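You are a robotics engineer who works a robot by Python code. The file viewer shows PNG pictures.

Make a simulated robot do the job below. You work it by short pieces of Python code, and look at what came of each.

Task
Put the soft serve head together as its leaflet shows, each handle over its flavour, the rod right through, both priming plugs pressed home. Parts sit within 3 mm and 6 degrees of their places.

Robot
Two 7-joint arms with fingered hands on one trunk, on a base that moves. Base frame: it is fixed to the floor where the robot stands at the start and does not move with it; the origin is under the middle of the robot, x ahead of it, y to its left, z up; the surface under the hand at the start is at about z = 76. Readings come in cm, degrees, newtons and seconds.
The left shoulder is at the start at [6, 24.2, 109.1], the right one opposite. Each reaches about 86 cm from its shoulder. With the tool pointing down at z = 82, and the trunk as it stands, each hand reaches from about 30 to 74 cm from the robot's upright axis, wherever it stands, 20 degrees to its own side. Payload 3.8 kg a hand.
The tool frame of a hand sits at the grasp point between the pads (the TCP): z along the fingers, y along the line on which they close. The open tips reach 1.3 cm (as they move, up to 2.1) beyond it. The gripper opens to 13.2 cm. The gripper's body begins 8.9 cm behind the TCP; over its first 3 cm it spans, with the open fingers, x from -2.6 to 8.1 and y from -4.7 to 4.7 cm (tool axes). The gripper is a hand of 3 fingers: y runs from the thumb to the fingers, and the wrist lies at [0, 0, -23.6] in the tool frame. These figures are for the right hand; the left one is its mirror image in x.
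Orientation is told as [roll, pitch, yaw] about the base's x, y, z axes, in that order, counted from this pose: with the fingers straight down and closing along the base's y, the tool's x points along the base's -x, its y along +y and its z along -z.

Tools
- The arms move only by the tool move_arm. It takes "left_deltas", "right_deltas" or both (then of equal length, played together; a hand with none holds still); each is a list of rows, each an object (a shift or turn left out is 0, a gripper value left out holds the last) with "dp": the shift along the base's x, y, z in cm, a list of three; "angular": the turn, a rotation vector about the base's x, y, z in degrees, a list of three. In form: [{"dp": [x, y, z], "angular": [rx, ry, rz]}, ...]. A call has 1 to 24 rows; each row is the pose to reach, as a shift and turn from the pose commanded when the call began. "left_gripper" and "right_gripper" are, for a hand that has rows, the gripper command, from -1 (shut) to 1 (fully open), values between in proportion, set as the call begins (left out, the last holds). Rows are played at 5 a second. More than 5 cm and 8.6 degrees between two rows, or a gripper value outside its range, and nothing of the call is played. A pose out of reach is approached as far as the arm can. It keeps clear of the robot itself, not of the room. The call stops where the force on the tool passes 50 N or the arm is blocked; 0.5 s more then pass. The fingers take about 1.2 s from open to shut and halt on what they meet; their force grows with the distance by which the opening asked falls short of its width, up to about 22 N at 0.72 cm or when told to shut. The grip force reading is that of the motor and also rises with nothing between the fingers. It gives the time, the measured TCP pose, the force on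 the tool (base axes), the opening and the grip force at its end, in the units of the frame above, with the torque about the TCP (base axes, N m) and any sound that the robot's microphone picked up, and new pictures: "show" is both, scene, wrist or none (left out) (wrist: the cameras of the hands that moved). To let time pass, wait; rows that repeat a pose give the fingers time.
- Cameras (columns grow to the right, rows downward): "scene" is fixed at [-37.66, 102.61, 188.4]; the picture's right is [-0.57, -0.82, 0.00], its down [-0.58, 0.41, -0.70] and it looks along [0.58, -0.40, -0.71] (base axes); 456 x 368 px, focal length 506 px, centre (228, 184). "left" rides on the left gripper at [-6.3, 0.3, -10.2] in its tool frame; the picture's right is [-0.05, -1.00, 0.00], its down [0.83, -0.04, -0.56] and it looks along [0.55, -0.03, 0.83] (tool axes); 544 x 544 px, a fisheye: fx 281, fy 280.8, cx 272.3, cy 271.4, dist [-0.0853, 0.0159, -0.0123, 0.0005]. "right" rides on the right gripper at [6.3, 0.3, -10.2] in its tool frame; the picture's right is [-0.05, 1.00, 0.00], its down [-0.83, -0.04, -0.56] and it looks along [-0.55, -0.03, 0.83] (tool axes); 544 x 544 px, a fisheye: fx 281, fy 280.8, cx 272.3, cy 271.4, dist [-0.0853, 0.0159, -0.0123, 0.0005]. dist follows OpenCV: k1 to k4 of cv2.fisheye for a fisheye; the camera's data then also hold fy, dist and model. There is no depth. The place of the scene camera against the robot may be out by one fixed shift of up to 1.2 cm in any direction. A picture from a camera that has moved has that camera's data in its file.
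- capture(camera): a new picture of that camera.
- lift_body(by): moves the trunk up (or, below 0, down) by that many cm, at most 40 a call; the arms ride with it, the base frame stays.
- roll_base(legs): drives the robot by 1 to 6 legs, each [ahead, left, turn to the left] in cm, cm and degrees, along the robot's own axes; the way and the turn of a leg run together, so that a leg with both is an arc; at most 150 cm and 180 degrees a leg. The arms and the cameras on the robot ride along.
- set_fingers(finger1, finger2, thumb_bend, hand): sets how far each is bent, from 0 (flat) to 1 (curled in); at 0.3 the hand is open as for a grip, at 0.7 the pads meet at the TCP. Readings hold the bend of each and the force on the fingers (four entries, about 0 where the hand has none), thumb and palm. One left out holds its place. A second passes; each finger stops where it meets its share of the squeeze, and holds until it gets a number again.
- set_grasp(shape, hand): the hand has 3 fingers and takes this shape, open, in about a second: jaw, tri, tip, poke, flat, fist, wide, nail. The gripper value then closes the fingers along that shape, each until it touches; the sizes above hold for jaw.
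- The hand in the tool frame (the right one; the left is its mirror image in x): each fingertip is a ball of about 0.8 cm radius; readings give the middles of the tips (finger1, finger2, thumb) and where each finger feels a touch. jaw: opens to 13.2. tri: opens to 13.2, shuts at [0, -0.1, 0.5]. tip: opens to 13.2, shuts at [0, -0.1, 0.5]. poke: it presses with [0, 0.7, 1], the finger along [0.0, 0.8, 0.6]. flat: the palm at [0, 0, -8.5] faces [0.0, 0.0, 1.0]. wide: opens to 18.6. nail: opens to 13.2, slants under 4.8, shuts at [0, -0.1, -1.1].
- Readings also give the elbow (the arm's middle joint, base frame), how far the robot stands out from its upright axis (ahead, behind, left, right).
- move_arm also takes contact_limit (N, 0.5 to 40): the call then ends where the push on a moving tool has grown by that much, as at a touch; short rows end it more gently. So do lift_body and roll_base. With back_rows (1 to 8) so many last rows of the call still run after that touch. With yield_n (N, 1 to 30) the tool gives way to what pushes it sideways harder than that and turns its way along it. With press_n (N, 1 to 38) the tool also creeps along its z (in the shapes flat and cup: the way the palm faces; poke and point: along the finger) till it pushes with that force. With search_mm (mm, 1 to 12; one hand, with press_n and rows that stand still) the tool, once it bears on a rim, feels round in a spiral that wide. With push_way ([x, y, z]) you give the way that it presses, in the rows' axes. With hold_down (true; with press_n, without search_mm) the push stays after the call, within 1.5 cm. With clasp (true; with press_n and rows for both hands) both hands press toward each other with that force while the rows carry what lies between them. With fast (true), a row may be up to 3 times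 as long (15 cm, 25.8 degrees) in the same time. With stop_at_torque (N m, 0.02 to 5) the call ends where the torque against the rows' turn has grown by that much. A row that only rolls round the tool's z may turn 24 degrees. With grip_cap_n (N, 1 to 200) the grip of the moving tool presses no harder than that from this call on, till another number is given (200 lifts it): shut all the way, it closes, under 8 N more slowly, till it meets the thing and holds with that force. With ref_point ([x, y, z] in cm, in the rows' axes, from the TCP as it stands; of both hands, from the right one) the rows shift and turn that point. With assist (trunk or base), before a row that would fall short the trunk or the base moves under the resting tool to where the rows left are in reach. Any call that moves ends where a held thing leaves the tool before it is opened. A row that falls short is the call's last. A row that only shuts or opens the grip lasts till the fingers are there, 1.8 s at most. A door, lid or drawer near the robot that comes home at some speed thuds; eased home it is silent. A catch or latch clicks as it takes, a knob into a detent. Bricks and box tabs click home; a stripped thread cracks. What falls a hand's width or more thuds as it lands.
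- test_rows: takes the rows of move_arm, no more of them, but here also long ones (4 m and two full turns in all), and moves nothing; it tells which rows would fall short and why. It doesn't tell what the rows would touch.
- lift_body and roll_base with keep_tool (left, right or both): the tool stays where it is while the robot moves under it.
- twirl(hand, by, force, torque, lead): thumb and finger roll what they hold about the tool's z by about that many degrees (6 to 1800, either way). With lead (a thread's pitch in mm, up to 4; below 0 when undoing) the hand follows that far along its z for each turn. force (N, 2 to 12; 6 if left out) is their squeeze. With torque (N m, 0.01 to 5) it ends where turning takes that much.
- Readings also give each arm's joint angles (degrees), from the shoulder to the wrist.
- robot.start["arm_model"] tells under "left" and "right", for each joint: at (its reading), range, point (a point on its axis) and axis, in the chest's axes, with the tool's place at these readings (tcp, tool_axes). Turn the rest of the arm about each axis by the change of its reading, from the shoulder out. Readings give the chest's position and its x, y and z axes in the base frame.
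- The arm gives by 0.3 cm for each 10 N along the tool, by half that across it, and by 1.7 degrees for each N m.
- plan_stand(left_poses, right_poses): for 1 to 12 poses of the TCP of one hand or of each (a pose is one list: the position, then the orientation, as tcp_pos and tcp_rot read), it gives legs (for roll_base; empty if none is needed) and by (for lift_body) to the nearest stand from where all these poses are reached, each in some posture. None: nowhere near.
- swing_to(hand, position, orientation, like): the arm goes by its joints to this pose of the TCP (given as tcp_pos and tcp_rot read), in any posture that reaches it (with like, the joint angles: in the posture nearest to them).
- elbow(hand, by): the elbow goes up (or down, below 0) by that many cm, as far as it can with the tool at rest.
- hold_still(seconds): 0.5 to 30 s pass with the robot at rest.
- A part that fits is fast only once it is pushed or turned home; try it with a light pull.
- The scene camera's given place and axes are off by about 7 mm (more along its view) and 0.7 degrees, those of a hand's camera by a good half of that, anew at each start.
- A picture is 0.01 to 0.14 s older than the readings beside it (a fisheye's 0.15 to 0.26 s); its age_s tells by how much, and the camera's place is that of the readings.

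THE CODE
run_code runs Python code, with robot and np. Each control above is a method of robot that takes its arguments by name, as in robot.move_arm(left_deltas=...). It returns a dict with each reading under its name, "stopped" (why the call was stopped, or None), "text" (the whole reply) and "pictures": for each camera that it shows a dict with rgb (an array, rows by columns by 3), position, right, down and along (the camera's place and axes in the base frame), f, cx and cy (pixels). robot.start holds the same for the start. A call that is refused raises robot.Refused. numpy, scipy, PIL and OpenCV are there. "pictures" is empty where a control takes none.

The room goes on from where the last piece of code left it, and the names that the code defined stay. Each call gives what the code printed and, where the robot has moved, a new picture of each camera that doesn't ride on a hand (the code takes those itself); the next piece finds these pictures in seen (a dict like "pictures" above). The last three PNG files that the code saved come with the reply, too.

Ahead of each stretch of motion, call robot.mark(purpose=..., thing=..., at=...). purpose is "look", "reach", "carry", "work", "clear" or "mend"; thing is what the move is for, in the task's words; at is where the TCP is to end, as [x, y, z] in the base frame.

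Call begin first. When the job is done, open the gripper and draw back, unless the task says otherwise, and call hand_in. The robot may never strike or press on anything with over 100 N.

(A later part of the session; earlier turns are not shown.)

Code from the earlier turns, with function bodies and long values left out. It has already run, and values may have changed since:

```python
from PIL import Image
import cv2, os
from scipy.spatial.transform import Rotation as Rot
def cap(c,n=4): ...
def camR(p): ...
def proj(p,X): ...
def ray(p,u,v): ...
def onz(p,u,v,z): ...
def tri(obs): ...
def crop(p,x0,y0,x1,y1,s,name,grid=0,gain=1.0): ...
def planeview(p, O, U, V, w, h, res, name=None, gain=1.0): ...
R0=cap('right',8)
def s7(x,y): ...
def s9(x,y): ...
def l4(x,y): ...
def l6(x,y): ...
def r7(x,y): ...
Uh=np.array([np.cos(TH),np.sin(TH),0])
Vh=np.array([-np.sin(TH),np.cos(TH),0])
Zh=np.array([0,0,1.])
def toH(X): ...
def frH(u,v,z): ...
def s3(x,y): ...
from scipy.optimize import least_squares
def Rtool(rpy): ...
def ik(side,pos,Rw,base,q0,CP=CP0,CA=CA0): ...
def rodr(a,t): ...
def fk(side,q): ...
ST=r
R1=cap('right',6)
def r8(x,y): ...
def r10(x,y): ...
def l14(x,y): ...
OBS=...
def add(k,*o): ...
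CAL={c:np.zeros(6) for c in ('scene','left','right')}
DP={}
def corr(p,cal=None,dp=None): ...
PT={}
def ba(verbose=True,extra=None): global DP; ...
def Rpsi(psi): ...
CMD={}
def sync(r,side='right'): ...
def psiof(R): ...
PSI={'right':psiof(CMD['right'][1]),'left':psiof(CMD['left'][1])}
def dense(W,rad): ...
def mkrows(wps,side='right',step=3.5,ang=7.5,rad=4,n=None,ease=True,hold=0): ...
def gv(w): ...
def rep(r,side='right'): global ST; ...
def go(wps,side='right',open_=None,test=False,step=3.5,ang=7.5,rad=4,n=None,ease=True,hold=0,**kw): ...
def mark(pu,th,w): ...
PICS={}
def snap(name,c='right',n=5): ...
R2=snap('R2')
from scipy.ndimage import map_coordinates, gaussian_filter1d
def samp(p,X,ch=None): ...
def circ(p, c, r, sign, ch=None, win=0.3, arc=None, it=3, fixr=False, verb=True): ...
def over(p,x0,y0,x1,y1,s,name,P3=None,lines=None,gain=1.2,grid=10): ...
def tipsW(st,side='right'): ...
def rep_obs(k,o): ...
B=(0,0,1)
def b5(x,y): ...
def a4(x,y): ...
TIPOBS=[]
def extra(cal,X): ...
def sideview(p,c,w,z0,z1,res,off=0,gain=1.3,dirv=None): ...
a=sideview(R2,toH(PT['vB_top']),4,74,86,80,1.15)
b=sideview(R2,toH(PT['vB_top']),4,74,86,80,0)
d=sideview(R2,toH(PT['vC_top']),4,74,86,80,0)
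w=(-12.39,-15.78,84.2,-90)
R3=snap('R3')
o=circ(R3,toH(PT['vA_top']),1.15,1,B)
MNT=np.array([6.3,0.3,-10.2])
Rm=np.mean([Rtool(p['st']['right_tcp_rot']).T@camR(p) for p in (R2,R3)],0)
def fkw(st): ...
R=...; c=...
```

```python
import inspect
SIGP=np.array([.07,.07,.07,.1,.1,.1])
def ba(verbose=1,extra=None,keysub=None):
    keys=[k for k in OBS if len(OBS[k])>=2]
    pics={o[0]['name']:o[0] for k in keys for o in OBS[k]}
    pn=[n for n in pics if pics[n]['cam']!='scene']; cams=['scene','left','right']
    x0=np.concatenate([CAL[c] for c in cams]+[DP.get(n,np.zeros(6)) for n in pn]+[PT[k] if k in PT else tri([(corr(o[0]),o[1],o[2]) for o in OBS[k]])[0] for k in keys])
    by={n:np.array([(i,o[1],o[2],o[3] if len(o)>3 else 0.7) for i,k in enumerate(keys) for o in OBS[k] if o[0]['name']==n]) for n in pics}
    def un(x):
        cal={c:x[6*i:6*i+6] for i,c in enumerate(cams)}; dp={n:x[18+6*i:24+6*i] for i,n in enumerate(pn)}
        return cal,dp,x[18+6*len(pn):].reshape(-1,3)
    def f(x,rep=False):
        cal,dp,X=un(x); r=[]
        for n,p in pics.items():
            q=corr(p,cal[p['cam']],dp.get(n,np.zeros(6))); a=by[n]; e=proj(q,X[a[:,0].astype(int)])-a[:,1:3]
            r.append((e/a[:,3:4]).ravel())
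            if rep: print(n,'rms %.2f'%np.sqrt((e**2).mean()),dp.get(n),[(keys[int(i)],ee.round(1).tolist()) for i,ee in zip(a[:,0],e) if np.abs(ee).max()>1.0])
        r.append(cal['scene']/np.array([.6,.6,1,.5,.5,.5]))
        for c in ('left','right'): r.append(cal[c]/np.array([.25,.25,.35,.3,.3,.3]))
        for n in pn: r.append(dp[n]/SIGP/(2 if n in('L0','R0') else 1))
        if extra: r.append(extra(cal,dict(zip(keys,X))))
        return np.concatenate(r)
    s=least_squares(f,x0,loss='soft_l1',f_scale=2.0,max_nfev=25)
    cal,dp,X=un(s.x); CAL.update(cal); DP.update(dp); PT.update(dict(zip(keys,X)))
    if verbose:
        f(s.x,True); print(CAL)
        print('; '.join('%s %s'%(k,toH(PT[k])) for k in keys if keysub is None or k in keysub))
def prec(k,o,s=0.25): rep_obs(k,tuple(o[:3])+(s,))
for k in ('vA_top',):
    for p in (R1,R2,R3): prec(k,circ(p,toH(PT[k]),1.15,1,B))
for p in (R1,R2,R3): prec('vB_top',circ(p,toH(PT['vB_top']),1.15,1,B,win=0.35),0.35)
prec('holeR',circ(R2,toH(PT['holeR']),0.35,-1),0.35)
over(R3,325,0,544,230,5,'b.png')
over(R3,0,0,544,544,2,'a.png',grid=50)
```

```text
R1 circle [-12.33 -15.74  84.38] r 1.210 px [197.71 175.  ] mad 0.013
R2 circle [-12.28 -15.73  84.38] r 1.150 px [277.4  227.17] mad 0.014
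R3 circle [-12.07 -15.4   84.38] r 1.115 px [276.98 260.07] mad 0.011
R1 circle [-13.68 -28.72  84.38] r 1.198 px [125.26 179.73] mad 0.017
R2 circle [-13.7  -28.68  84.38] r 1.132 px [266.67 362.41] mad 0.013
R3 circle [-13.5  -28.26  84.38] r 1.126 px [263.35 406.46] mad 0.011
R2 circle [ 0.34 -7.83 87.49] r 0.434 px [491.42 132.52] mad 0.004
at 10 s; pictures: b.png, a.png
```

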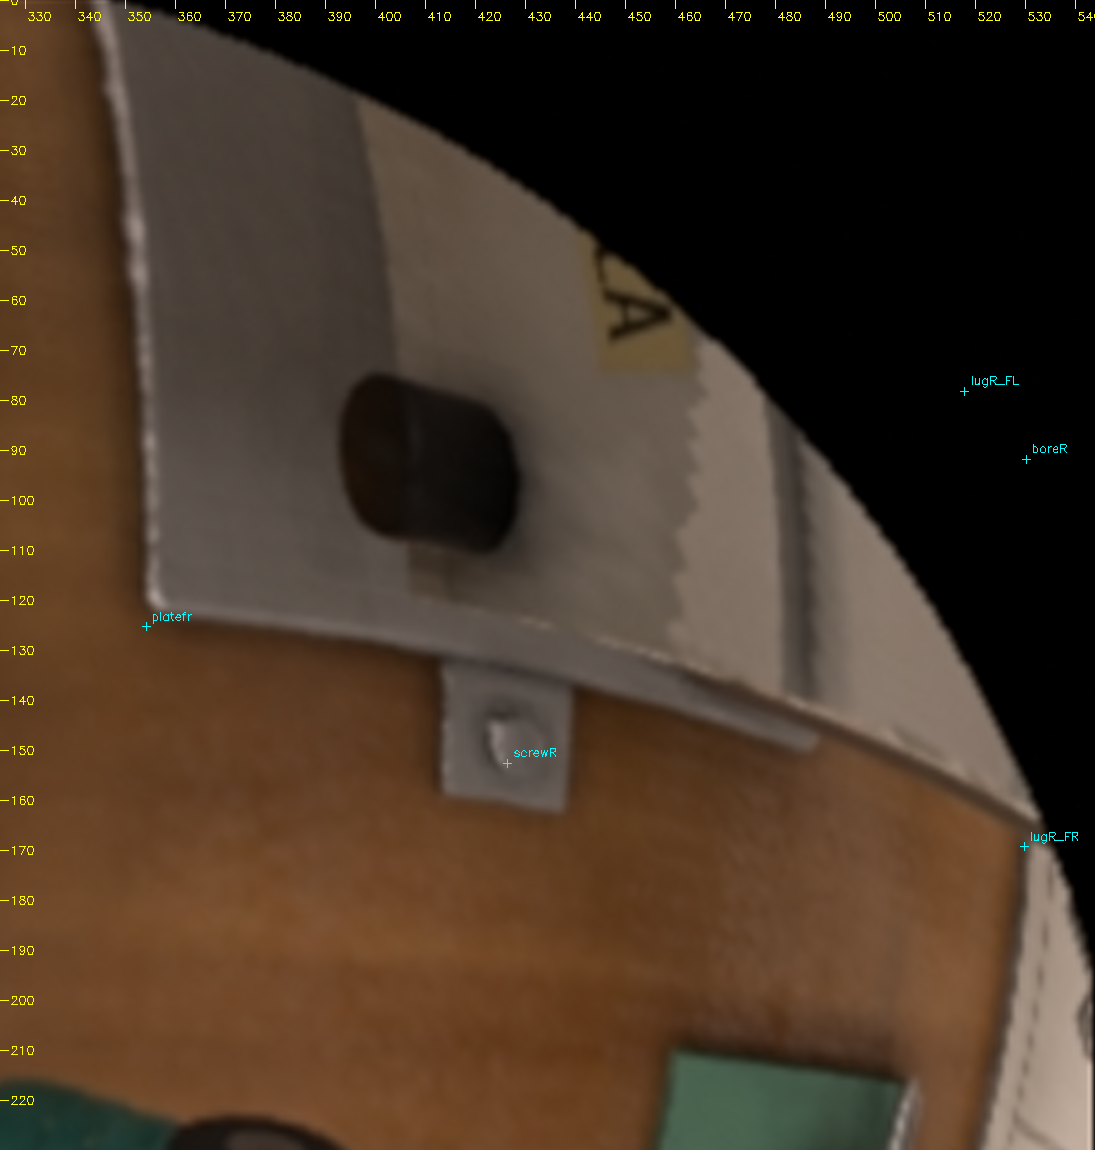

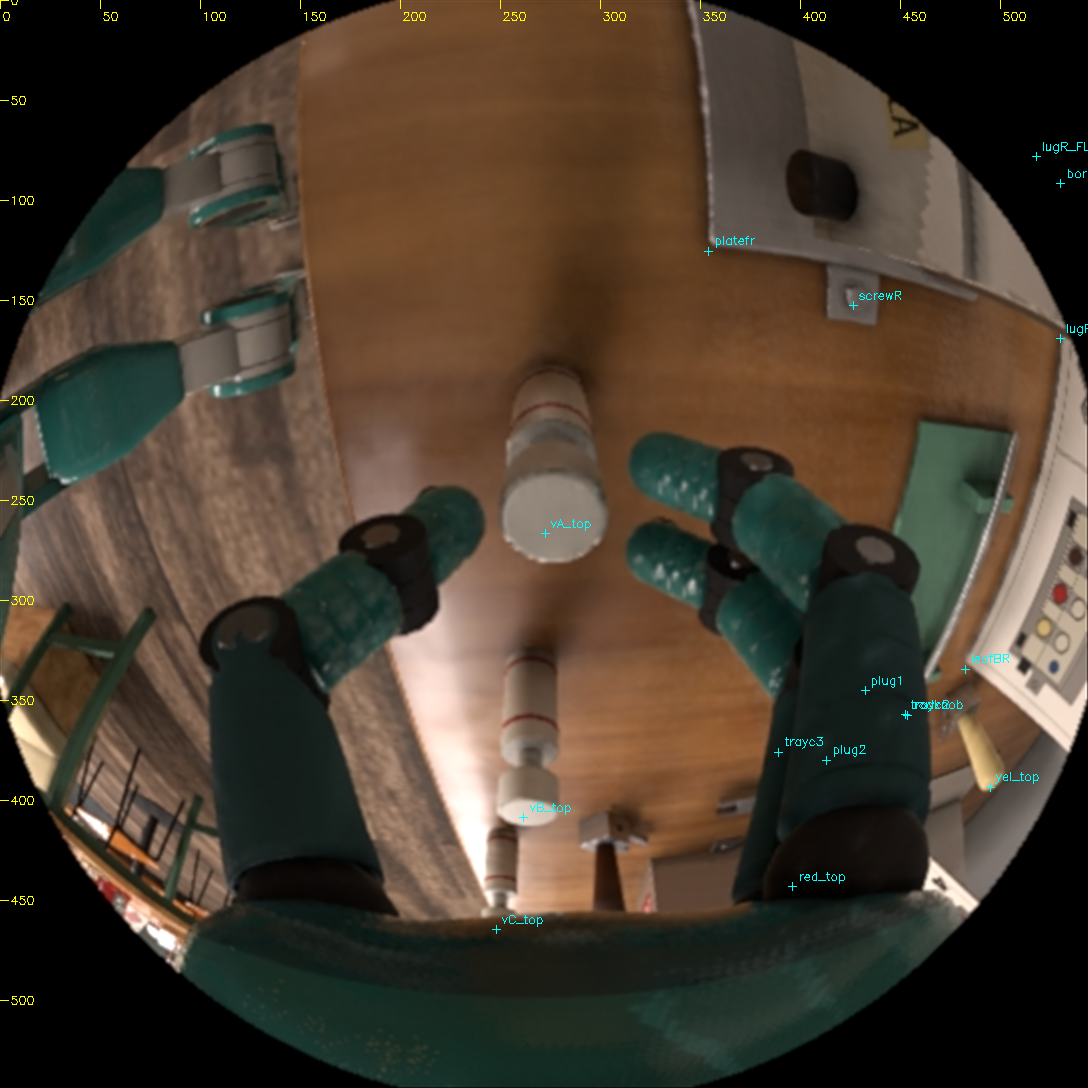

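```python
def b3(x,y): return (R3,325+x/5,y/5)
OBS['leafBR']=[o for o in OBS['leafBR'] if o[0]['name']!='R2']
add('platefr',b3(151,611)); add('screwR',b3(515,744)); add('lugR_FR',b3(1043,829))
add('tabFR',b3(441,794),b5(317,778),r8(68,268),l6(811,324)); add('tabBR',b3(566,811),b5(432,790),r8(74,364),l6(773,254))
add('trayFL',b3(671,1049),b5(541,988),l4(150,735),(R1,217,242.3))
add('vanA',b3(602,373),b5(371,447))
tw=tipsW(R3['st'])
for k,q in zip(('tip0','tip1','tip2'),[(329.7,231.7),(327,273.8),(225.5,259.5)]): TIPOBS.append((R3,tw[k],q))
def extra(cal,X):
    r=[]
    for p,W,q in TIPOBS:
        pp=dict(p); R=Rtool(p['st']['right_tcp_rot']); pp['position']=np.array(p['st']['right_tcp_pos'])+R@MNT
        r+=list((proj(corr(pp,cal[p['cam']],np.zeros(6)),W)-q)/2.5)
    zs=[X[k][2] for k in ('boreL','boreM','boreR','holeL','holeR','topBL','topBR')]; r+=list((np.array(zs)-np.mean(zs))/0.03)
    zs=[X[k][2] for k in ('lugBL','lugFL','lugR_FR','lugR_FL','lugR_BR','lugR_BL')]; r+=list((np.array(zs)-np.mean(zs))/0.05)
    zs=[X[k][2] for k in ('vA_top','vB_top','vC_top')]; r+=list((np.array(zs)-np.mean(zs))/0.02)
    return np.array(r)
ba(extra=extra)
print(extra(CAL,PT)[:12]*2.5)
q=corr(R3,np.zeros(6)); print('hand by R3',toH(q['position']-Rpsi(-90)@MNT))
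for p in (R2,R3): circ(p,toH(PT['vA_top']),1.15,1,B)
```

```text
S0 rms 0.30 None []
L0 rms 0.30 [ 0.11  0.02 -0.03 -0.02  0.01 -0.08] []
R1 rms 0.35 [ 0.06  0.    0.02 -0.02  0.07 -0.01] []
R2 rms 0.36 [ 0.08 -0.08 -0.04  0.09 -0.06 -0.02] []
R3 rms 0.36 [-0.1   0.1   0.05 -0.07  0.05  0.01] []
R0 rms 0.50 [-0.01  0.05 -0.03 -0.06 -0.03  0.13] [('trayc3', [-0.4, 1.9])]
L1 rms 0.40 [ 0.    0.    0.   -0.   -0.    0.01] [('lugFL', [-0.1, -1.0])]
{'scene': array([ 0.14, -0.17,  1.53, -0.29, -0.02,  0.18]), 'left': array([ 0.61,  0.07, -0.16, -0.05, -0.  , -0.12]), 'right': array([-0.2 , -0.01, -0.38, -0.13,  0.28,  0.03])}
vA_top [-12.25 -15.63  84.49]; vB_top [-13.68 -28.62  84.5 ]; vC_top [-16.97 -47.38  84.49]; yel_top [ 16.79 -36.8   84.66]; red_top [  2.6  -43.37  84.58]; plug1 [  2.16 -27.53  80.45]; plug2 [  2.26 -33.57  80.3 ]; rodknob [  8.75 -33.07  78.74]; trayc2 [ 11.07 -36.    76.67]; trayc3 [  0.65 -35.97  77.56]; platefr [-6.71 -9.94 76.6 ]; holeL [ 0.42  7.71 87.76]; topBL [ 2.44  9.23 87.77]; lugBL [-2.44  9.21 90.09]; lugFL [-5.1   9.08 90.12]; leafBR [ 14.89 -32.11  76.67]; leafBL [14.8   9.84 76.86]; holeR [ 0.38 -7.71 87.76]; boreL [-0.26  4.6  87.76]; boreM [-0.32 -0.02 87.76]; boreR [-0.31 -4.64 87.76]; topBR [ 2.44 -9.3  87.76]; platefl [-6.74  9.84 76.63]; lugR_FR [-5.03 -9.22 90.14]; lugR_FL [-5.04 -6.04 90.12]; lugR_BR [-2.58 -9.16 90.11]; lugR_BL [-2.59 -6.06 90.1 ]; screwR [ -0.69 -11.24  76.38]; tabFR [ -1.99 -12.2   76.39]; tabBR [  0.36 -12.15  76.52]; trayFL [  3.65 -16.01  76.4 ]; vanA [-4.95 -6.55 84.87]
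[-0.57 -1.43 -0.6   0.42 -2.4   1.12  1.55 -2.06  2.96  0.88 -5.6  -0.53]
hand by R3 [-12.31 -15.78  84.33]
R2 circle [-12.25 -15.65  84.49] r 1.155 px [277.41 227.17] mad 0.014
R3 circle [-12.24 -15.62  84.49] r 1.134 px [277.01 260.07] mad 0.011
at 10 s; pictures: none, as the robot has not moved
```

```python
w=(-12.39,-15.66,84.1,-90)
r=go([w],open_=0,n=1,ease=False,hold=3,grip_cap_n=15)
R4=snap('R4')
circ(R4,toH(PT['vA_top']),1.15,1,B)
over(R4,170,140,380,360,5,'a.png',{**PT,**tipsW(ST)})
```

```text
t 11.3 stopped: None | uvz [-12.39 -15.52  84.17] rot [-0.1, 0.1, -67.4] psi -89.7 | F [-0.19  0.08 -0.4 ] T [-0.   -0.03 -0.01] | w 1.8 gf 13.6
   ff [1.0, 0.2, 0.0, 0.0, 1.3, 0.0] tips [[1.21, 1.56, 0.45], [-1.19, 1.48, 0.43], [0.06, -1.91, 0.45]] q [111.7, 56.0, -86.7, 122.2, 90.6, -76.7, 89.8]
    ["right joints allow a turn about the tool's z of: [80.0, -260.0]"]
R4 circle [-12.21 -15.65  84.49] r 1.166 px [279.3  265.55] mad 0.017
at 11 s; pictures: scene, a.png
```

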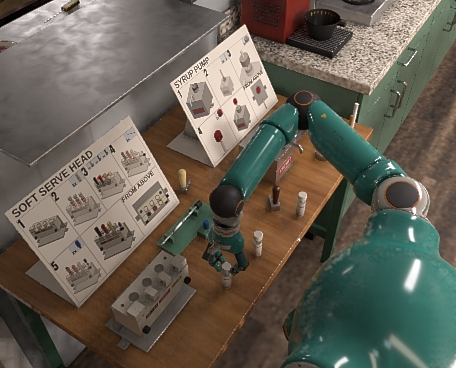

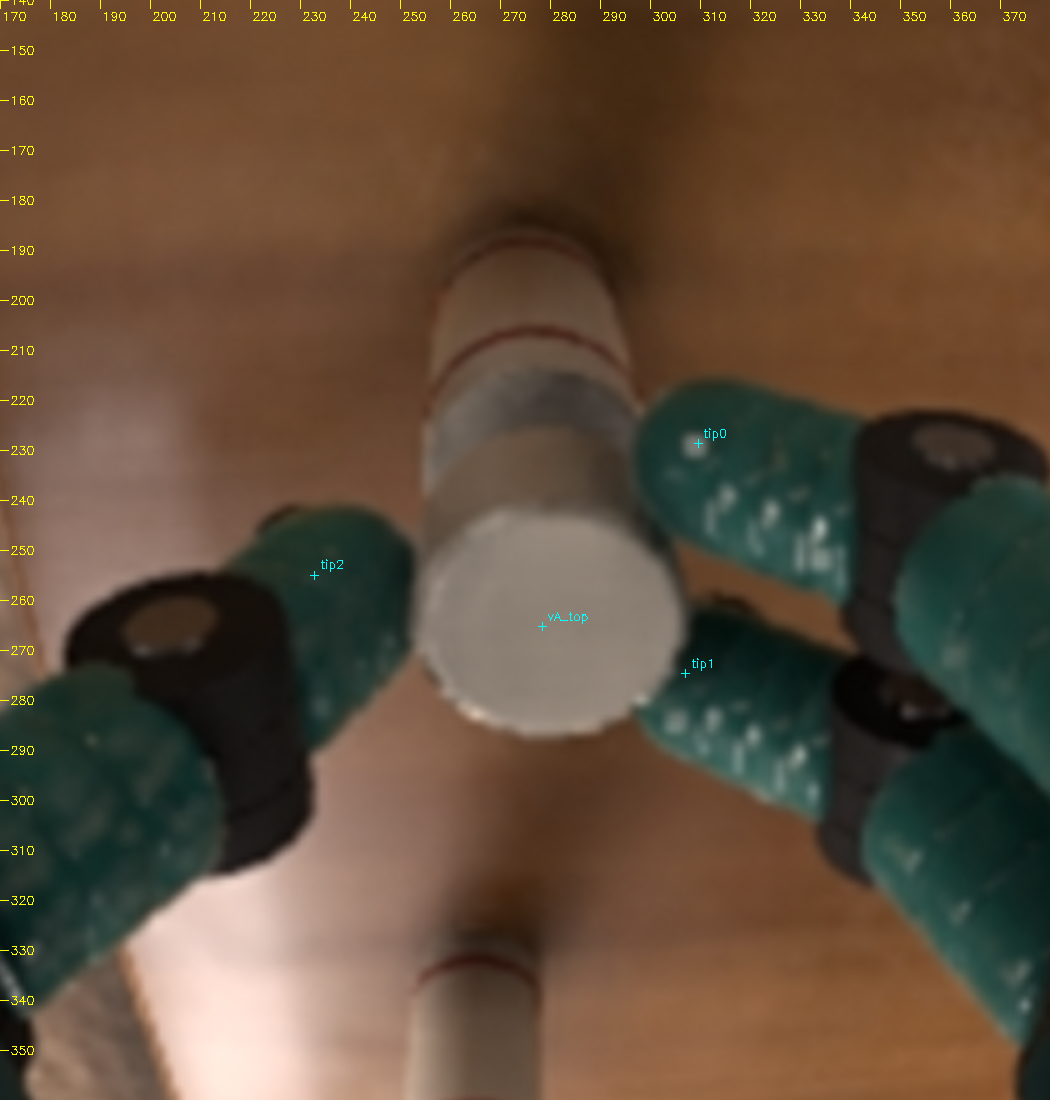

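```python
r=robot.hold_still(seconds=0.5); rep(r); print(r['text'])
```

```text
t 11.8 stopped: None | uvz [-12.38 -15.53  84.15] rot [-0.1, 0.1, -67.4] psi -89.7 | F [-0.37 -0.39  0.5 ] T [-0.01 -0.03 -0.01] | w 1.7 gf 11.5
   ff [4.5, 4.2, 0.1, 0.0, 9.2, 0.0] tips [[1.21, 1.56, 0.45], [-1.23, 1.5, 0.53], [0.02, -1.56, 0.32]] q [111.6, 56.0, -86.8, 122.2, 90.6, -76.7, 89.8]
t: 11.8
left_tcp_pos: [3.67, 113.45, 102.66]
left_tcp_rot: [0.0, 0.1, 22.1]
left_wrist_force: [0.7, 0.1, 0.2]
left_mean force: [-0.18, -0.11, -0.05]
left_torque: [0.01, 0.0, 0.01]
left_grip_width: 13.17
left_gripper_force: 0.0
left_shape: jaw
left_bend: [0.3, 0.3, 0.3]
left_finger forces: [0.1, 0.0, 0.0, 0.1, 0.0, 0.0]
left_fingertips: [[-1.22, 7.37, 0.46], [1.27, 7.4, 0.53], [-0.06, -7.44, 0.42]]
left_joint angles: [21.3, 114.0, 12.7, 95.6, -66.6, 96.1, -73.7]
left_elbow: [-25.51, 107.61, 122.31]
right_tcp_pos: [22.99, 60.73, 84.15]
right_tcp_rot: [-0.1, 0.1, -67.4]
right_wrist_force: [-0.2, -0.5, 0.5]
right_mean force: [0.24, 0.04, 0.2]
right_torque: [0.0, -0.03, -0.01]
right_grip_width: 1.7
right_gripper_force: 11.5
right_shape: jaw
right_bend: [0.65, 0.66, 0.65]
right_finger forces: [4.5, 4.2, 0.1, 0.0, 9.2, 0.0]
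right_fingertips: [[1.21, 1.56, 0.45], [-1.23, 1.5, 0.53], [0.02, -1.56, 0.32]]
right_touch: [[0.72, 1.22, 0.53], [-0.72, 1.14, 0.52], [-0.01, -0.96, 0.39]]
right_joint angles: [111.6, 56.0, -86.8, 122.2, 90.6, -76.7, 89.8]
right_elbow: [31.29, 32.79, 114.6]
trunk travel left (down, up): [-40.0, 8.2]
robot x, y, heading: [-16.95, 53.31, 22.2]
stands out: [50.5, 28.0, 60.3, 44.3]
chest position: [-13.91, 54.86, 110.07]
chest axes: [[0.8466, 0.3461, -0.4043], [-0.3784, 0.9257, 0.0], [0.3742, 0.153, 0.9146]]
at 12 s; pictures: scene
```

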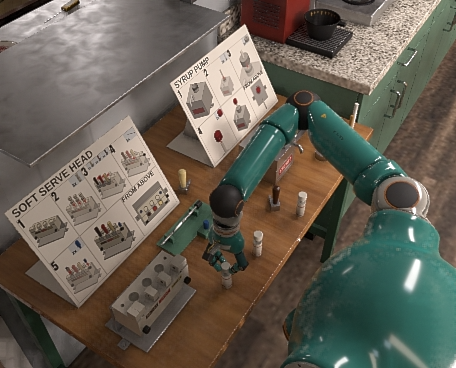

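```python
def ringfit(p,c,r=1.16,win=0.35,half=60,verb=True):
    q=corr(p); c=np.array(c,float); d=toH(q['position'])-c; a0=np.arctan2(d[1],d[0]); A=a0+np.radians(np.arange(-half,half+1,4))
    for k in range(3):
        rr=r+np.linspace(-win,win,41)
        X=frH(*c)+rr[None,:,None]*(np.cos(A)[:,None,None]*Uh+np.sin(A)[:,None,None]*Vh)
        g=np.log(samp(q,X,(0,1,0))+5); gs=gaussian_filter1d(g,3,axis=1,order=2,mode='nearest')
        j=gs[:,1:-1].argmax(1)+1; i=np.arange(len(A)); a,b,cc=gs[i,j-1],gs[i,j],gs[i,j+1]
        re=rr[j]+np.clip((a-cc)/(2*(a-2*b+cc)-1e-12),-1,1)*(rr[1]-rr[0])
        P=np.stack([re*np.cos(A),re*np.sin(A)],1)
        s=least_squares(lambda x:(np.linalg.norm(P-x[:2],axis=1)-r),[0,0],loss='cauchy',f_scale=0.02)
        c[:2]+=s.x
    if verb: print(p['name'],'ring',c,'mad %.3f'%np.median(np.abs(s.fun)))
    return c
R5=snap('R5')
for p in (R2,R3,R5):
    t=toH(PT['vA_top']); circ(p,t,1.15,1,B)
    ringfit(p,t-[0,0,4.05]); ringfit(p,t-[0,0,7.45])
for p in (R2,R3,R5):
    t=toH(PT['vB_top']); circ(p,t,1.15,1,B)
    ringfit(p,t-[0,0,4.05],win=0.5); ringfit(p,t-[0,0,7.45],win=0.5)
over(R5,170,140,380,360,5,'a.png',{**PT,**tipsW(ST)})
```

```text
R2 circle [-12.25 -15.65  84.49] r 1.155 px [277.41 227.17] mad 0.014
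R2 ring [-12.22 -15.55  80.44] mad 0.009
R2 ring [-12.23 -15.52  77.04] mad 0.029
R3 circle [-12.24 -15.62  84.49] r 1.134 px [277.01 260.07] mad 0.011
R3 ring [-12.25 -15.55  80.44] mad 0.004
R3 ring [-12.26 -15.57  77.04] mad 0.012
R5 circle [-12.08 -15.66  84.49] r 1.167 px [282.08 265.86] mad 0.018
R5 ring [-12.23 -15.62  80.44] mad 0.004
R5 ring [-12.43 -15.64  77.04] mad 0.011
R2 circle [-13.67 -28.62  84.5 ] r 1.130 px [266.72 362.41] mad 0.014
R2 ring [-13.63 -28.55  80.45] mad 0.006
R2 ring [-13.62 -28.53  77.05] mad 0.009
R3 circle [-13.69 -28.67  84.5 ] r 1.141 px [263.39 406.48] mad 0.014
R3 ring [-13.61 -28.58  80.45] mad 0.005
R3 ring [-13.6  -28.58  77.05] mad 0.004
R5 circle [-13.77 -28.74  84.5 ] r 1.124 px [263.34 410.05] mad 0.009
R5 ring [-13.73 -28.62  80.45] mad 0.007
R5 ring [-13.73 -28.58  77.05] mad 0.008
at 12 s; pictures: a.png
```

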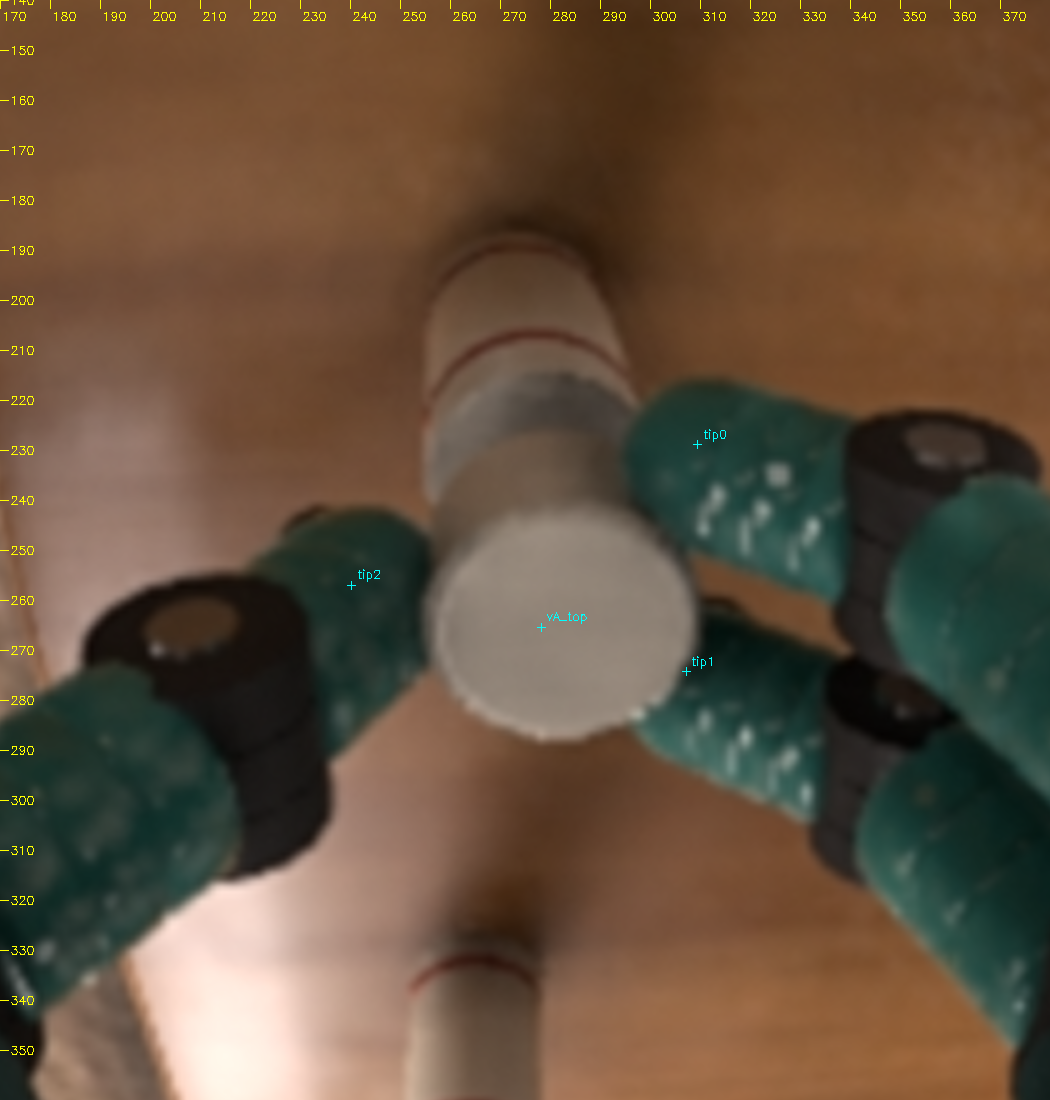

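```python
def Rpt(psi,tilt=(0,0)): return Rot.from_rotvec(np.radians(tilt[0]*Uh+tilt[1]*Vh)).as_matrix()@Rpsi(psi)
def decomp(R):
    z=R[:,2]; ax=np.cross([0,0,-1.],z); s=np.linalg.norm(ax); tv=ax/max(s,1e-12)*np.arctan2(s,-z[2])
    return psiof(Rot.from_rotvec(-tv).as_matrix()@R),np.degrees([tv@Uh,tv@Vh])
def mkrows(wps,side='right',step=3.5,ang=7.5,rad=4,n=None,ease=True,hold=0):
    p0,R0_=CMD[side]; ps0,t0=decomp(R0_); ps0+=360*round((PSI[side]-ps0)/360)
    W=[list(toH(p0))+[ps0]+list(t0)]+[(list(w)+[0,0])[:6] for w in wps]
    D=dense(W,rad)
    d=np.diff(D,axis=0); c=np.r_[0,np.cumsum(np.maximum(np.linalg.norm(d[:,:3],axis=1)/step,np.linalg.norm(d[:,3:],axis=1)/ang)+1e-9)]
    if n is None: n=int(np.ceil(c[-1]))+(2 if ease else 0)
    n=max(1,min(n,24-hold))
    w=np.ones(n)
    if ease and n>=4: w[0]=0.45; w[1]=0.85; w[-1]=0.3; w[-2]=0.7
    s=np.cumsum(w)/w.sum()*c[-1]; rows=[]
    for si in s:
        q=np.array([np.interp(si,c,D[:,j]) for j in range(6)]); R=Rpt(q[3],q[4:])
        rows.append({'dp':[float(x) for x in frH(*q[:3])-p0],'angular':[float(x) for x in np.degrees(Rot.from_matrix(R@R0_.T).as_rotvec())]})
    rows+= [rows[-1]]*hold
    return rows,(frH(*D[-1,:3]),Rpt(D[-1,3],D[-1,4:])),D[-1,3]
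def cur(side='right'):
    p,R=CMD[side]; ps,t=decomp(R); ps+=360*round((PSI[side]-ps)/360); return np.r_[toH(p),ps,t]
def snap(name,c='right',n=5):
    p=cap(c,n); p['name']=name; p['cam']=c; p['st']=ST; p['cmd']=CMD.get(c); PICS[name]=p; return p
w=(-0.52,4.55,97.0,-90,0,-2.5)
wps=[(-12.39,-15.66,93,-90,0,0),(-7.5,-8,100.7,-90,0,-1.5),(-0.52,4.55,100.7,-90,0,-2.5),w]
go(wps,test=True)
mark('carry','draw valve',(-0.5,4.6,90.4))
r=go(wps,step=3.0,rad=[4,4,2])
R6=snap('R6')
over(R6,0,0,544,544,2,'a.png',grid=50)
```

```text
13 every row is in reach
right fingertips at the last pose, as now bent (base frame): [[27.4, 85.6, 96.6], [28.2, 83.4, 96.5], [24.8, 83.3, 96.6]]
t 15.2 stopped: None | uvz [-0.46  4.85 97.03] rot [2.3, 0.1, -67.9] psi -90.2 | F [ 0.19 -0.08 -0.2 ] T [-0.01 -0.03  0.02] | w 1.6 gf 15.2
   ff [7.3, 6.5, 0.0, 0.1, 12.9, 0.0] tips [[1.25, 1.54, 0.51], [-1.23, 1.5, 0.53], [0.02, -1.58, 0.36]] q [128.9, 19.5, -80.3, 63.5, 103.1, -90.3, 71.8]
    ["right joints allow a turn about the tool's z of: [100.0, -240.0]"]
at 15 s; pictures: scene, a.png
```

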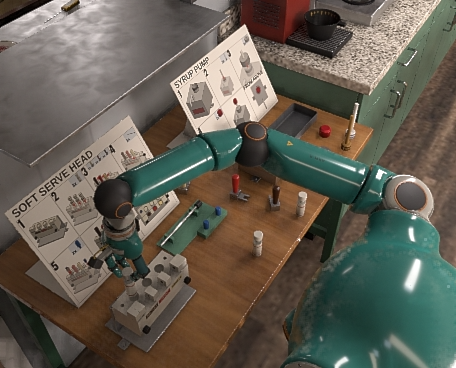

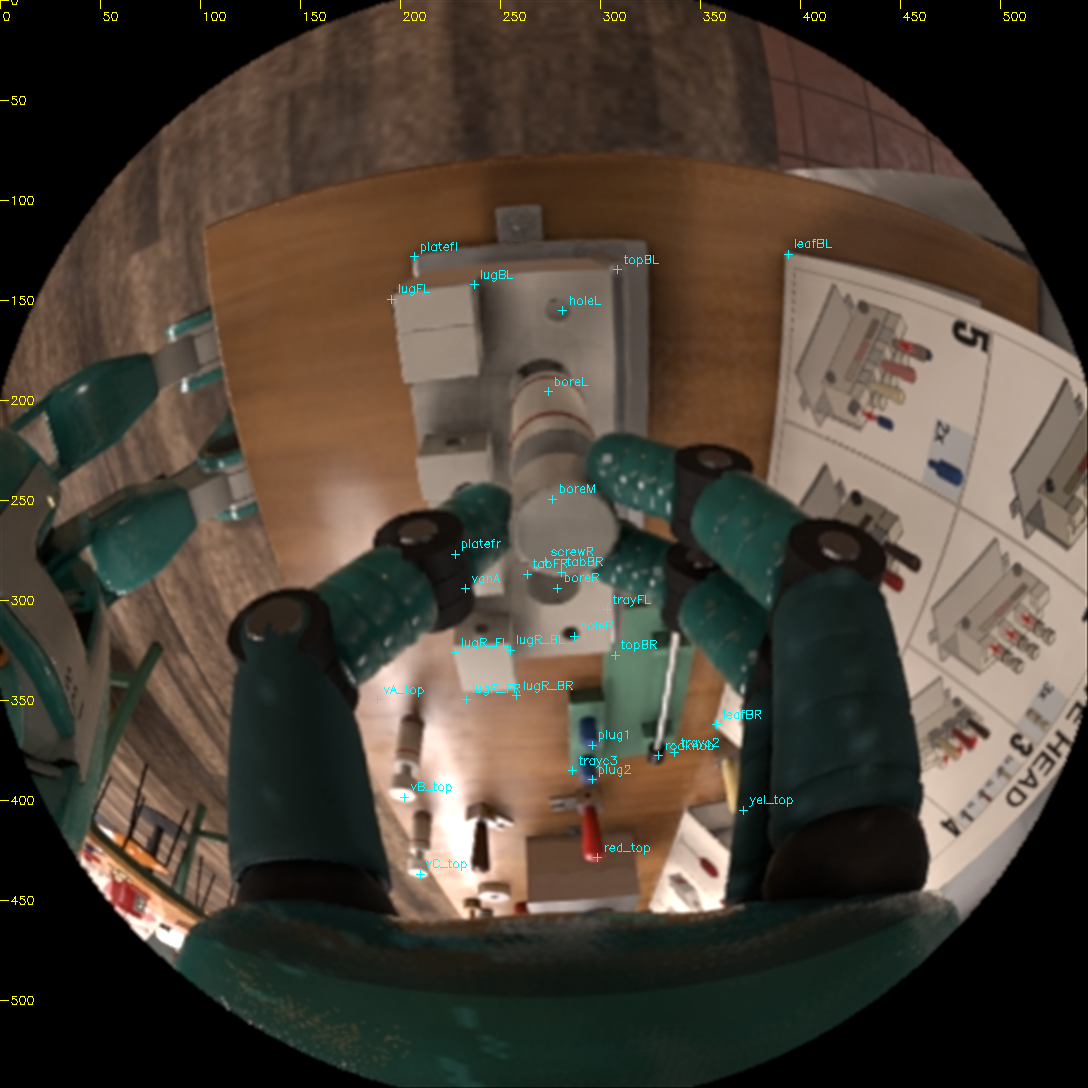

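```python
over(R6,185,110,330,360,5,'a.png',P3={})
over(R6,185,270,350,450,6,'b.png',P3={})
hl=circ(R6,toH(PT['holeL']),0.43,-1); hr=circ(R6,toH(PT['holeR']),0.4,-1)
bl=circ(R6,toH(PT['boreL']),1.2,-1,arc=(40,140),fixr=True)
br=circ(R6,toH(PT['boreR']),1.2,-1,arc=(170,370),fixr=False)
zt=toH(PT['vA_top'])[2]+97-84.1
t=np.array([-0.2,4.7,zt]); circ(R6,t,1.15,1,B)
ringfit(R6,t-[0,0,4.05]); ringfit(R6,t-[0,0,7.45])
print(toH(R6['position'])-toH(R6['cmd'][0]+R6['cmd'][1]@MNT), toH(R5['position'])-toH(frH(-12.39,-15.66,84.1)+Rpsi(-90)@MNT))
```

```text
R6 circle [ 0.24  7.76 87.76] r 0.445 px [278.69 154.65] mad 0.005
R6 circle [ 0.21 -7.48 87.76] r 0.390 px [285.05 316.4 ] mad 0.010
R6 circle [-0.45  4.69 87.76] r 1.200 px [271.33 194.57] mad 0.009
R6 circle [-0.47 -4.41 87.76] r 1.187 px [276.66 292.1 ] mad 0.008
R6 circle [-0.44  4.5  97.39] r 1.169 px [281.44 266.59] mad 0.017
R6 ring [-0.39  4.64 93.34] mad 0.006
R6 ring [-0.37  4.69 89.94] mad 0.023
[-0.09  0.06  0.17] [ 0.07 -0.01  0.05]
at 15 s; pictures: a.png, b.png
```

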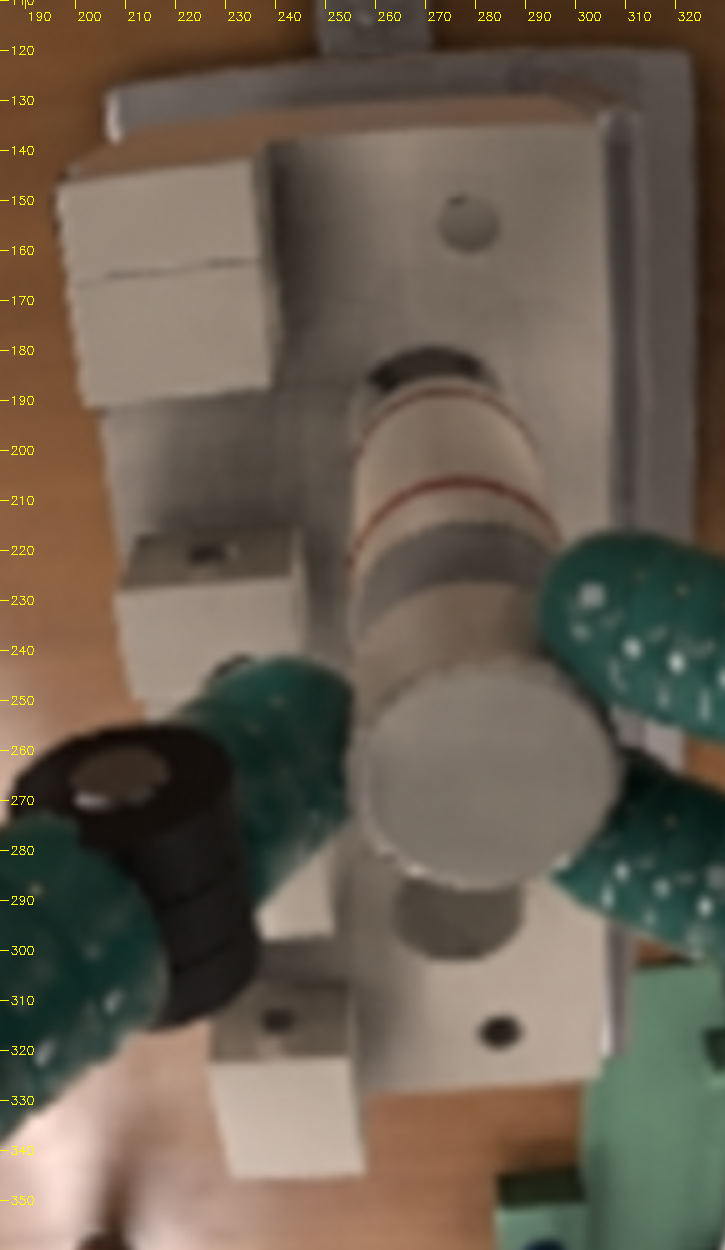

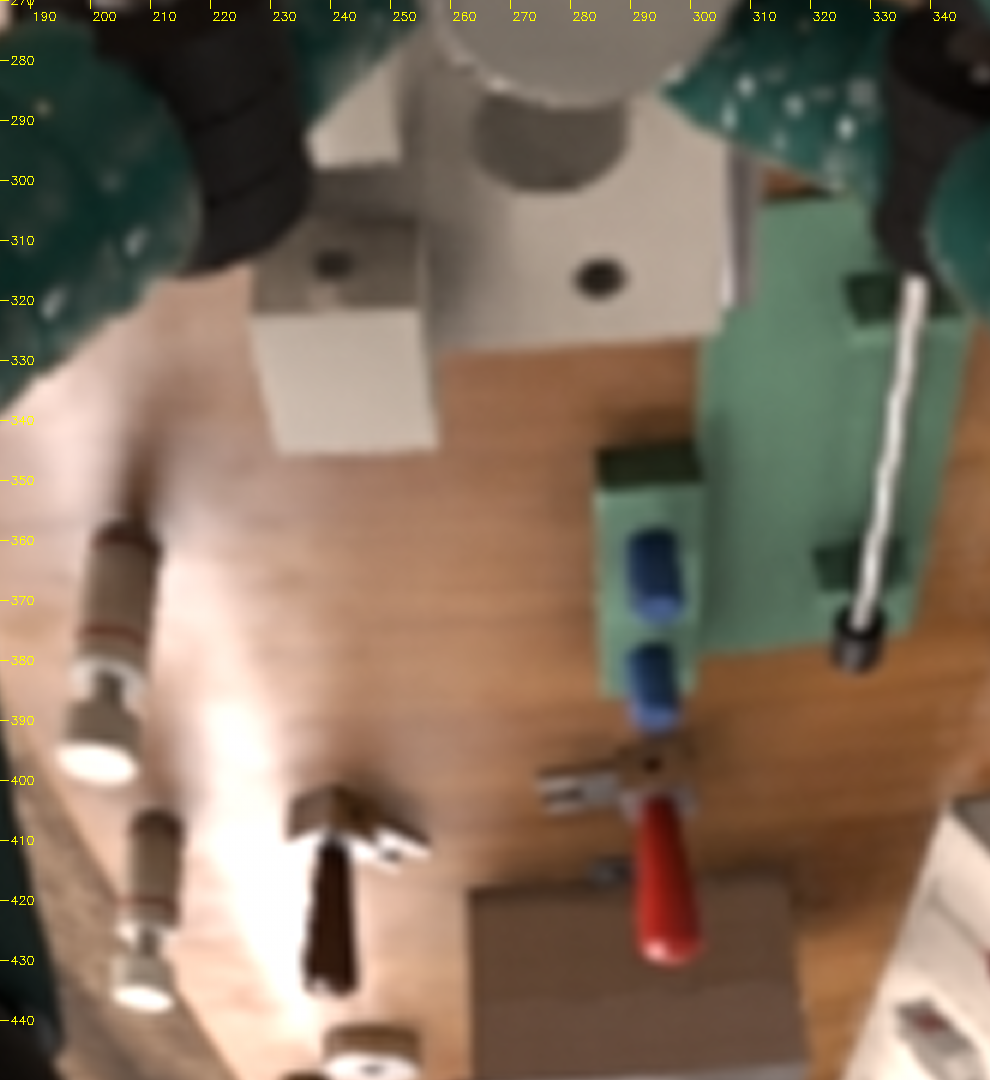

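```python
x=(-0.55,4.72)
r=go([(x[0]-0.03,x[1]-0.02,96.2,-90,-0.7,-2.2),(x[0]-0.03,x[1]-0.02,89.8,-90,-0.7,-2.2)],step=0.6,rad=0.3,contact_limit=7)
print(r.get('right_touch'))
R7=snap('R7')
over(R7,150,60,400,400,3.2,'a.png',P3={})
```

```text
t 19.1 stopped: stopped in row 15 (right hand): the force on the tool changed by as much as was asked; the commanded pose now lies on the row's line, as far along as the tool got | uvz [-0.59  4.83 90.27] rot [2.2, -0.7, -67.8] psi -90.1 | F [-1.62 -2.36  1.4 ] T [-0.01  0.08 -0.01] | w 1.6 gf 14.3
   ff [7.2, 7.2, 0.1, 0.2, 15.2, 0.0] tips [[1.25, 1.54, 0.51], [-1.23, 1.5, 0.53], [-0.05, -1.6, 0.37]] q [123.8, 17.8, -83.8, 65.1, 99.8, -85.1, 73.1]
    ["right joints allow a turn about the tool's z of: [100.0, -240.0]", "stopped in row 15 (right hand): the force on the tool changed by as much as was asked; the commanded pose now lies on the row's line, as far along as the tool got"]
   (synced)
[[0.83, 1.09, 0.36], [-0.81, 1.1, 0.45], [0.02, -0.99, 0.37]]
at 19 s; pictures: scene, a.png
```

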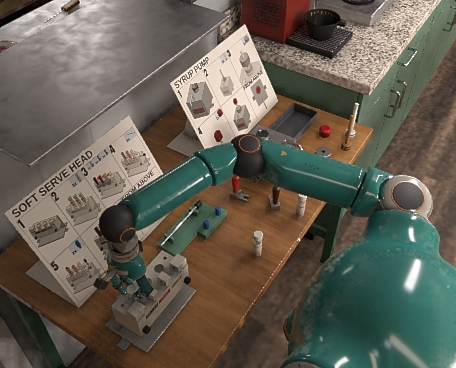

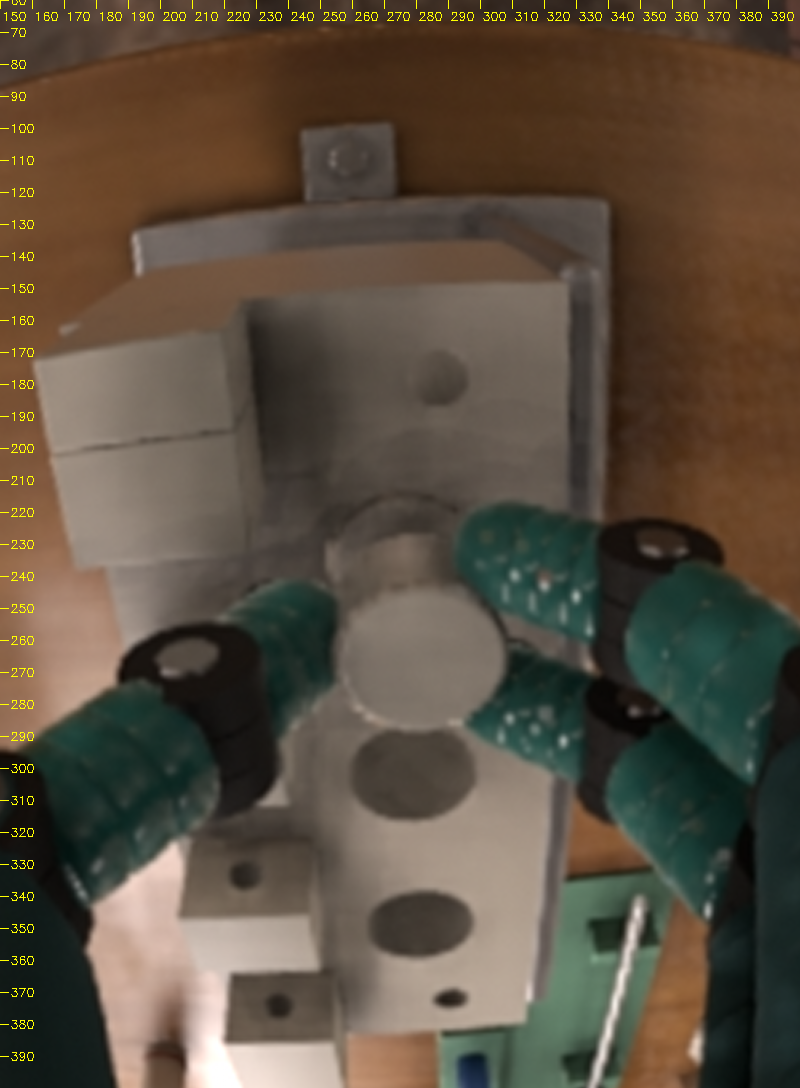

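```python
def a6(x,y): return (R6,185+x/5,110+y/5)
def b6(x,y): return (R6,185+x/6,270+y/6)
def a7(x,y): return (R7,150+x/3.2,60+y/3.2)
prec('holeL',hl); prec('holeR',hr,0.35); prec('boreR',br,0.4); prec('boreL',bl,0.5)
for k,rr in (('holeL',.43),('holeR',.4),('boreR',1.2)): prec(k,circ(R7,toH(PT[k]),rr,-1,win=0.4),0.3)
prec('boreM',circ(R7,toH(PT['boreM']),1.2,-1,arc=(150,390)),0.35)
for k in ('boreL','boreM','boreR'): prec(k,circ(R1,toH(PT[k]),1.15,-1,verb=False),0.3)
for k in ('holeL','holeR'): prec(k,circ(R1,toH(PT[k]),0.35,-1,verb=False),0.3)
add('lugR_FR',b6(280,455)); add('lugR_BR',b6(438,448)); add('lugR_FL',b6(251,316),a7(227,1042)); add('lugR_BL',b6(418,308),a7(334,1040))
add('lugFL',a6(55,186),a7(33,362)); add('lugBL',a6(252,159),a7(224,332))
add('lugL_FR',a6(85,409),a7(74,568)); add('lugL_BR',a6(273,385),a7(243,555))
add('topBL',a6(604,124),a7(568,283)); add('topBR',b6(722,331),a7(527,1020))
add('platefl',a6(108,90),a7(134,233)); add('platebl',a6(690,49),a7(609,199),s9(88,805),l14(793,466))
add('screwL',a7(349,159),l14(765,605),s9(256,984))
add('vB_top',b6(100,762)); add('vC_top',b6(144,997)); add('plug1',b6(658,606)); add('plug2',b6(657,716)); add('rodknob',b6(858,639))
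add('rh_R',b6(334,264),a7(279,1005),s9(708,290)); add('rh_2',a7(245,874),s9(594,413))
def extra(cal,X):
    r=[]
    for p,W,q in TIPOBS:
        pp=dict(p); R=Rtool(p['st']['right_tcp_rot']); pp['position']=np.array(p['st']['right_tcp_pos'])+R@MNT
        r+=list((proj(corr(pp,cal[p['cam']],np.zeros(6)),W)-q)/2.5)
    zs=[X[k][2] for k in ('boreL','boreM','boreR','holeL','holeR','topBL','topBR')]; r+=list((np.array(zs)-np.mean(zs))/0.02)
    zs=[X[k][2] for k in X if k.startswith('lug')]; r+=list((np.array(zs)-np.mean(zs))/0.04)
    zs=[X[k][2] for k in ('vA_top','vB_top','vC_top')]; r+=list((np.array(zs)-np.mean(zs))/0.02)
    return np.array(r)
ba(extra=extra)
circ(R7,(-0.3,4.6,90.65),1.15,1,B)
```

```text
R7 circle [ 0.24  7.81 87.76] r 0.441 px [287.18 178.26] mad 0.007
R7 circle [ 0.21 -7.58 87.76] r 0.405 px [290.84 371.98] mad 0.012
R7 circle [-0.48 -4.47 87.76] r 1.210 px [281.28 349.21] mad 0.007
R7 circle [-0.47  0.12 87.76] r 1.216 px [279.06 302.17] mad 0.007
S0 rms 0.30 None []
L0 rms 0.27 [ 0.1   0.01 -0.04  0.03  0.04 -0.14] []
R1 rms 0.37 [ 0.07 -0.03  0.05  0.04  0.07 -0.01] []
R2 rms 0.37 [ 0.04 -0.13 -0.01  0.1  -0.09 -0.01] []
R3 rms 0.45 [-0.15  0.04  0.09 -0.1   0.05 -0.01] [('lugR_FR', [-0.9, -1.1])]
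R0 rms 0.49 [ 0.01  0.08 -0.01 -0.09 -0.03  0.17] [('trayc3', [-0.4, 1.9])]
R6 rms 0.31 [ 0.03  0.06 -0.16 -0.04  0.04 -0.02] [('lugL_BR', [-1.2, 0.3])]
L1 rms 0.62 [ 0.01  0.    0.01 -0.01 -0.01  0.02] [('lugFL', [-0.4, -2.1])]
R7 rms 0.20 [ 0.04  0.04  0.02 -0.01  0.01 -0.  ] []
{'scene': array([ 0.07,  0.01,  1.63, -0.25, -0.01,  0.06]), 'left': array([ 0.57,  0.08, -0.02, -0.05,  0.  , -0.12]), 'right': array([-0.19, -0.  , -0.36, -0.12,  0.33, -0.13])}
vA_top [-12.27 -15.62  84.42]; vB_top [-13.66 -28.6   84.43]; vC_top [-16.93 -47.37  84.42]; yel_top [ 16.75 -36.72  84.61]; red_top [  2.6  -43.3   84.53]; plug1 [  2.14 -27.47  80.37]; plug2 [  2.23 -33.53  80.34]; rodknob [  8.73 -32.99  78.64]; trayc2 [ 11.04 -35.93  76.62]; trayc3 [  0.64 -35.91  77.5 ]; platefr [-6.75 -9.92 76.51]; holeL [ 0.3   7.73 87.71]; topBL [ 2.31  9.24 87.71]; lugBL [-2.51  9.19 89.93]; lugFL [-5.1   9.17 89.94]; leafBR [ 14.86 -32.03  76.61]; leafBL [14.7   9.91 76.75]; holeR [ 0.31 -7.67 87.71]; boreL [-0.39  4.64 87.71]; boreM [-0.39  0.02 87.71]; boreR [-0.39 -4.59 87.71]; topBR [ 2.38 -9.17 87.7 ]; platefl [-6.83  9.83 76.51]; lugR_FR [-4.99 -9.19 89.97]; lugR_FL [-4.99 -5.97 89.92]; lugR_BR [-2.51 -9.13 89.93]; lugR_BL [-2.52 -5.99 89.91]; screwR [ -0.73 -11.2   76.28]; tabFR [ -2.03 -12.16  76.3 ]; tabBR [  0.32 -12.11  76.43]; trayFL [  3.61 -15.96  76.31]; vanA [-4.95 -6.5  84.7 ]; lugL_FR [-5.1   6.06 89.93]; lugL_BR [-2.59  6.05 89.94]; platebl [ 6.13 10.   76.53]; screwL [-0.89 11.24 76.48]; rh_R [-3.8  -5.98 88.82]; rh_2 [-3.78 -1.26 88.93]
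R7 circle [-0.32  4.55 90.65] r 1.181 px [280.99 267.2 ] mad 0.011
at 19 s; pictures: none, as the robot has not moved
```

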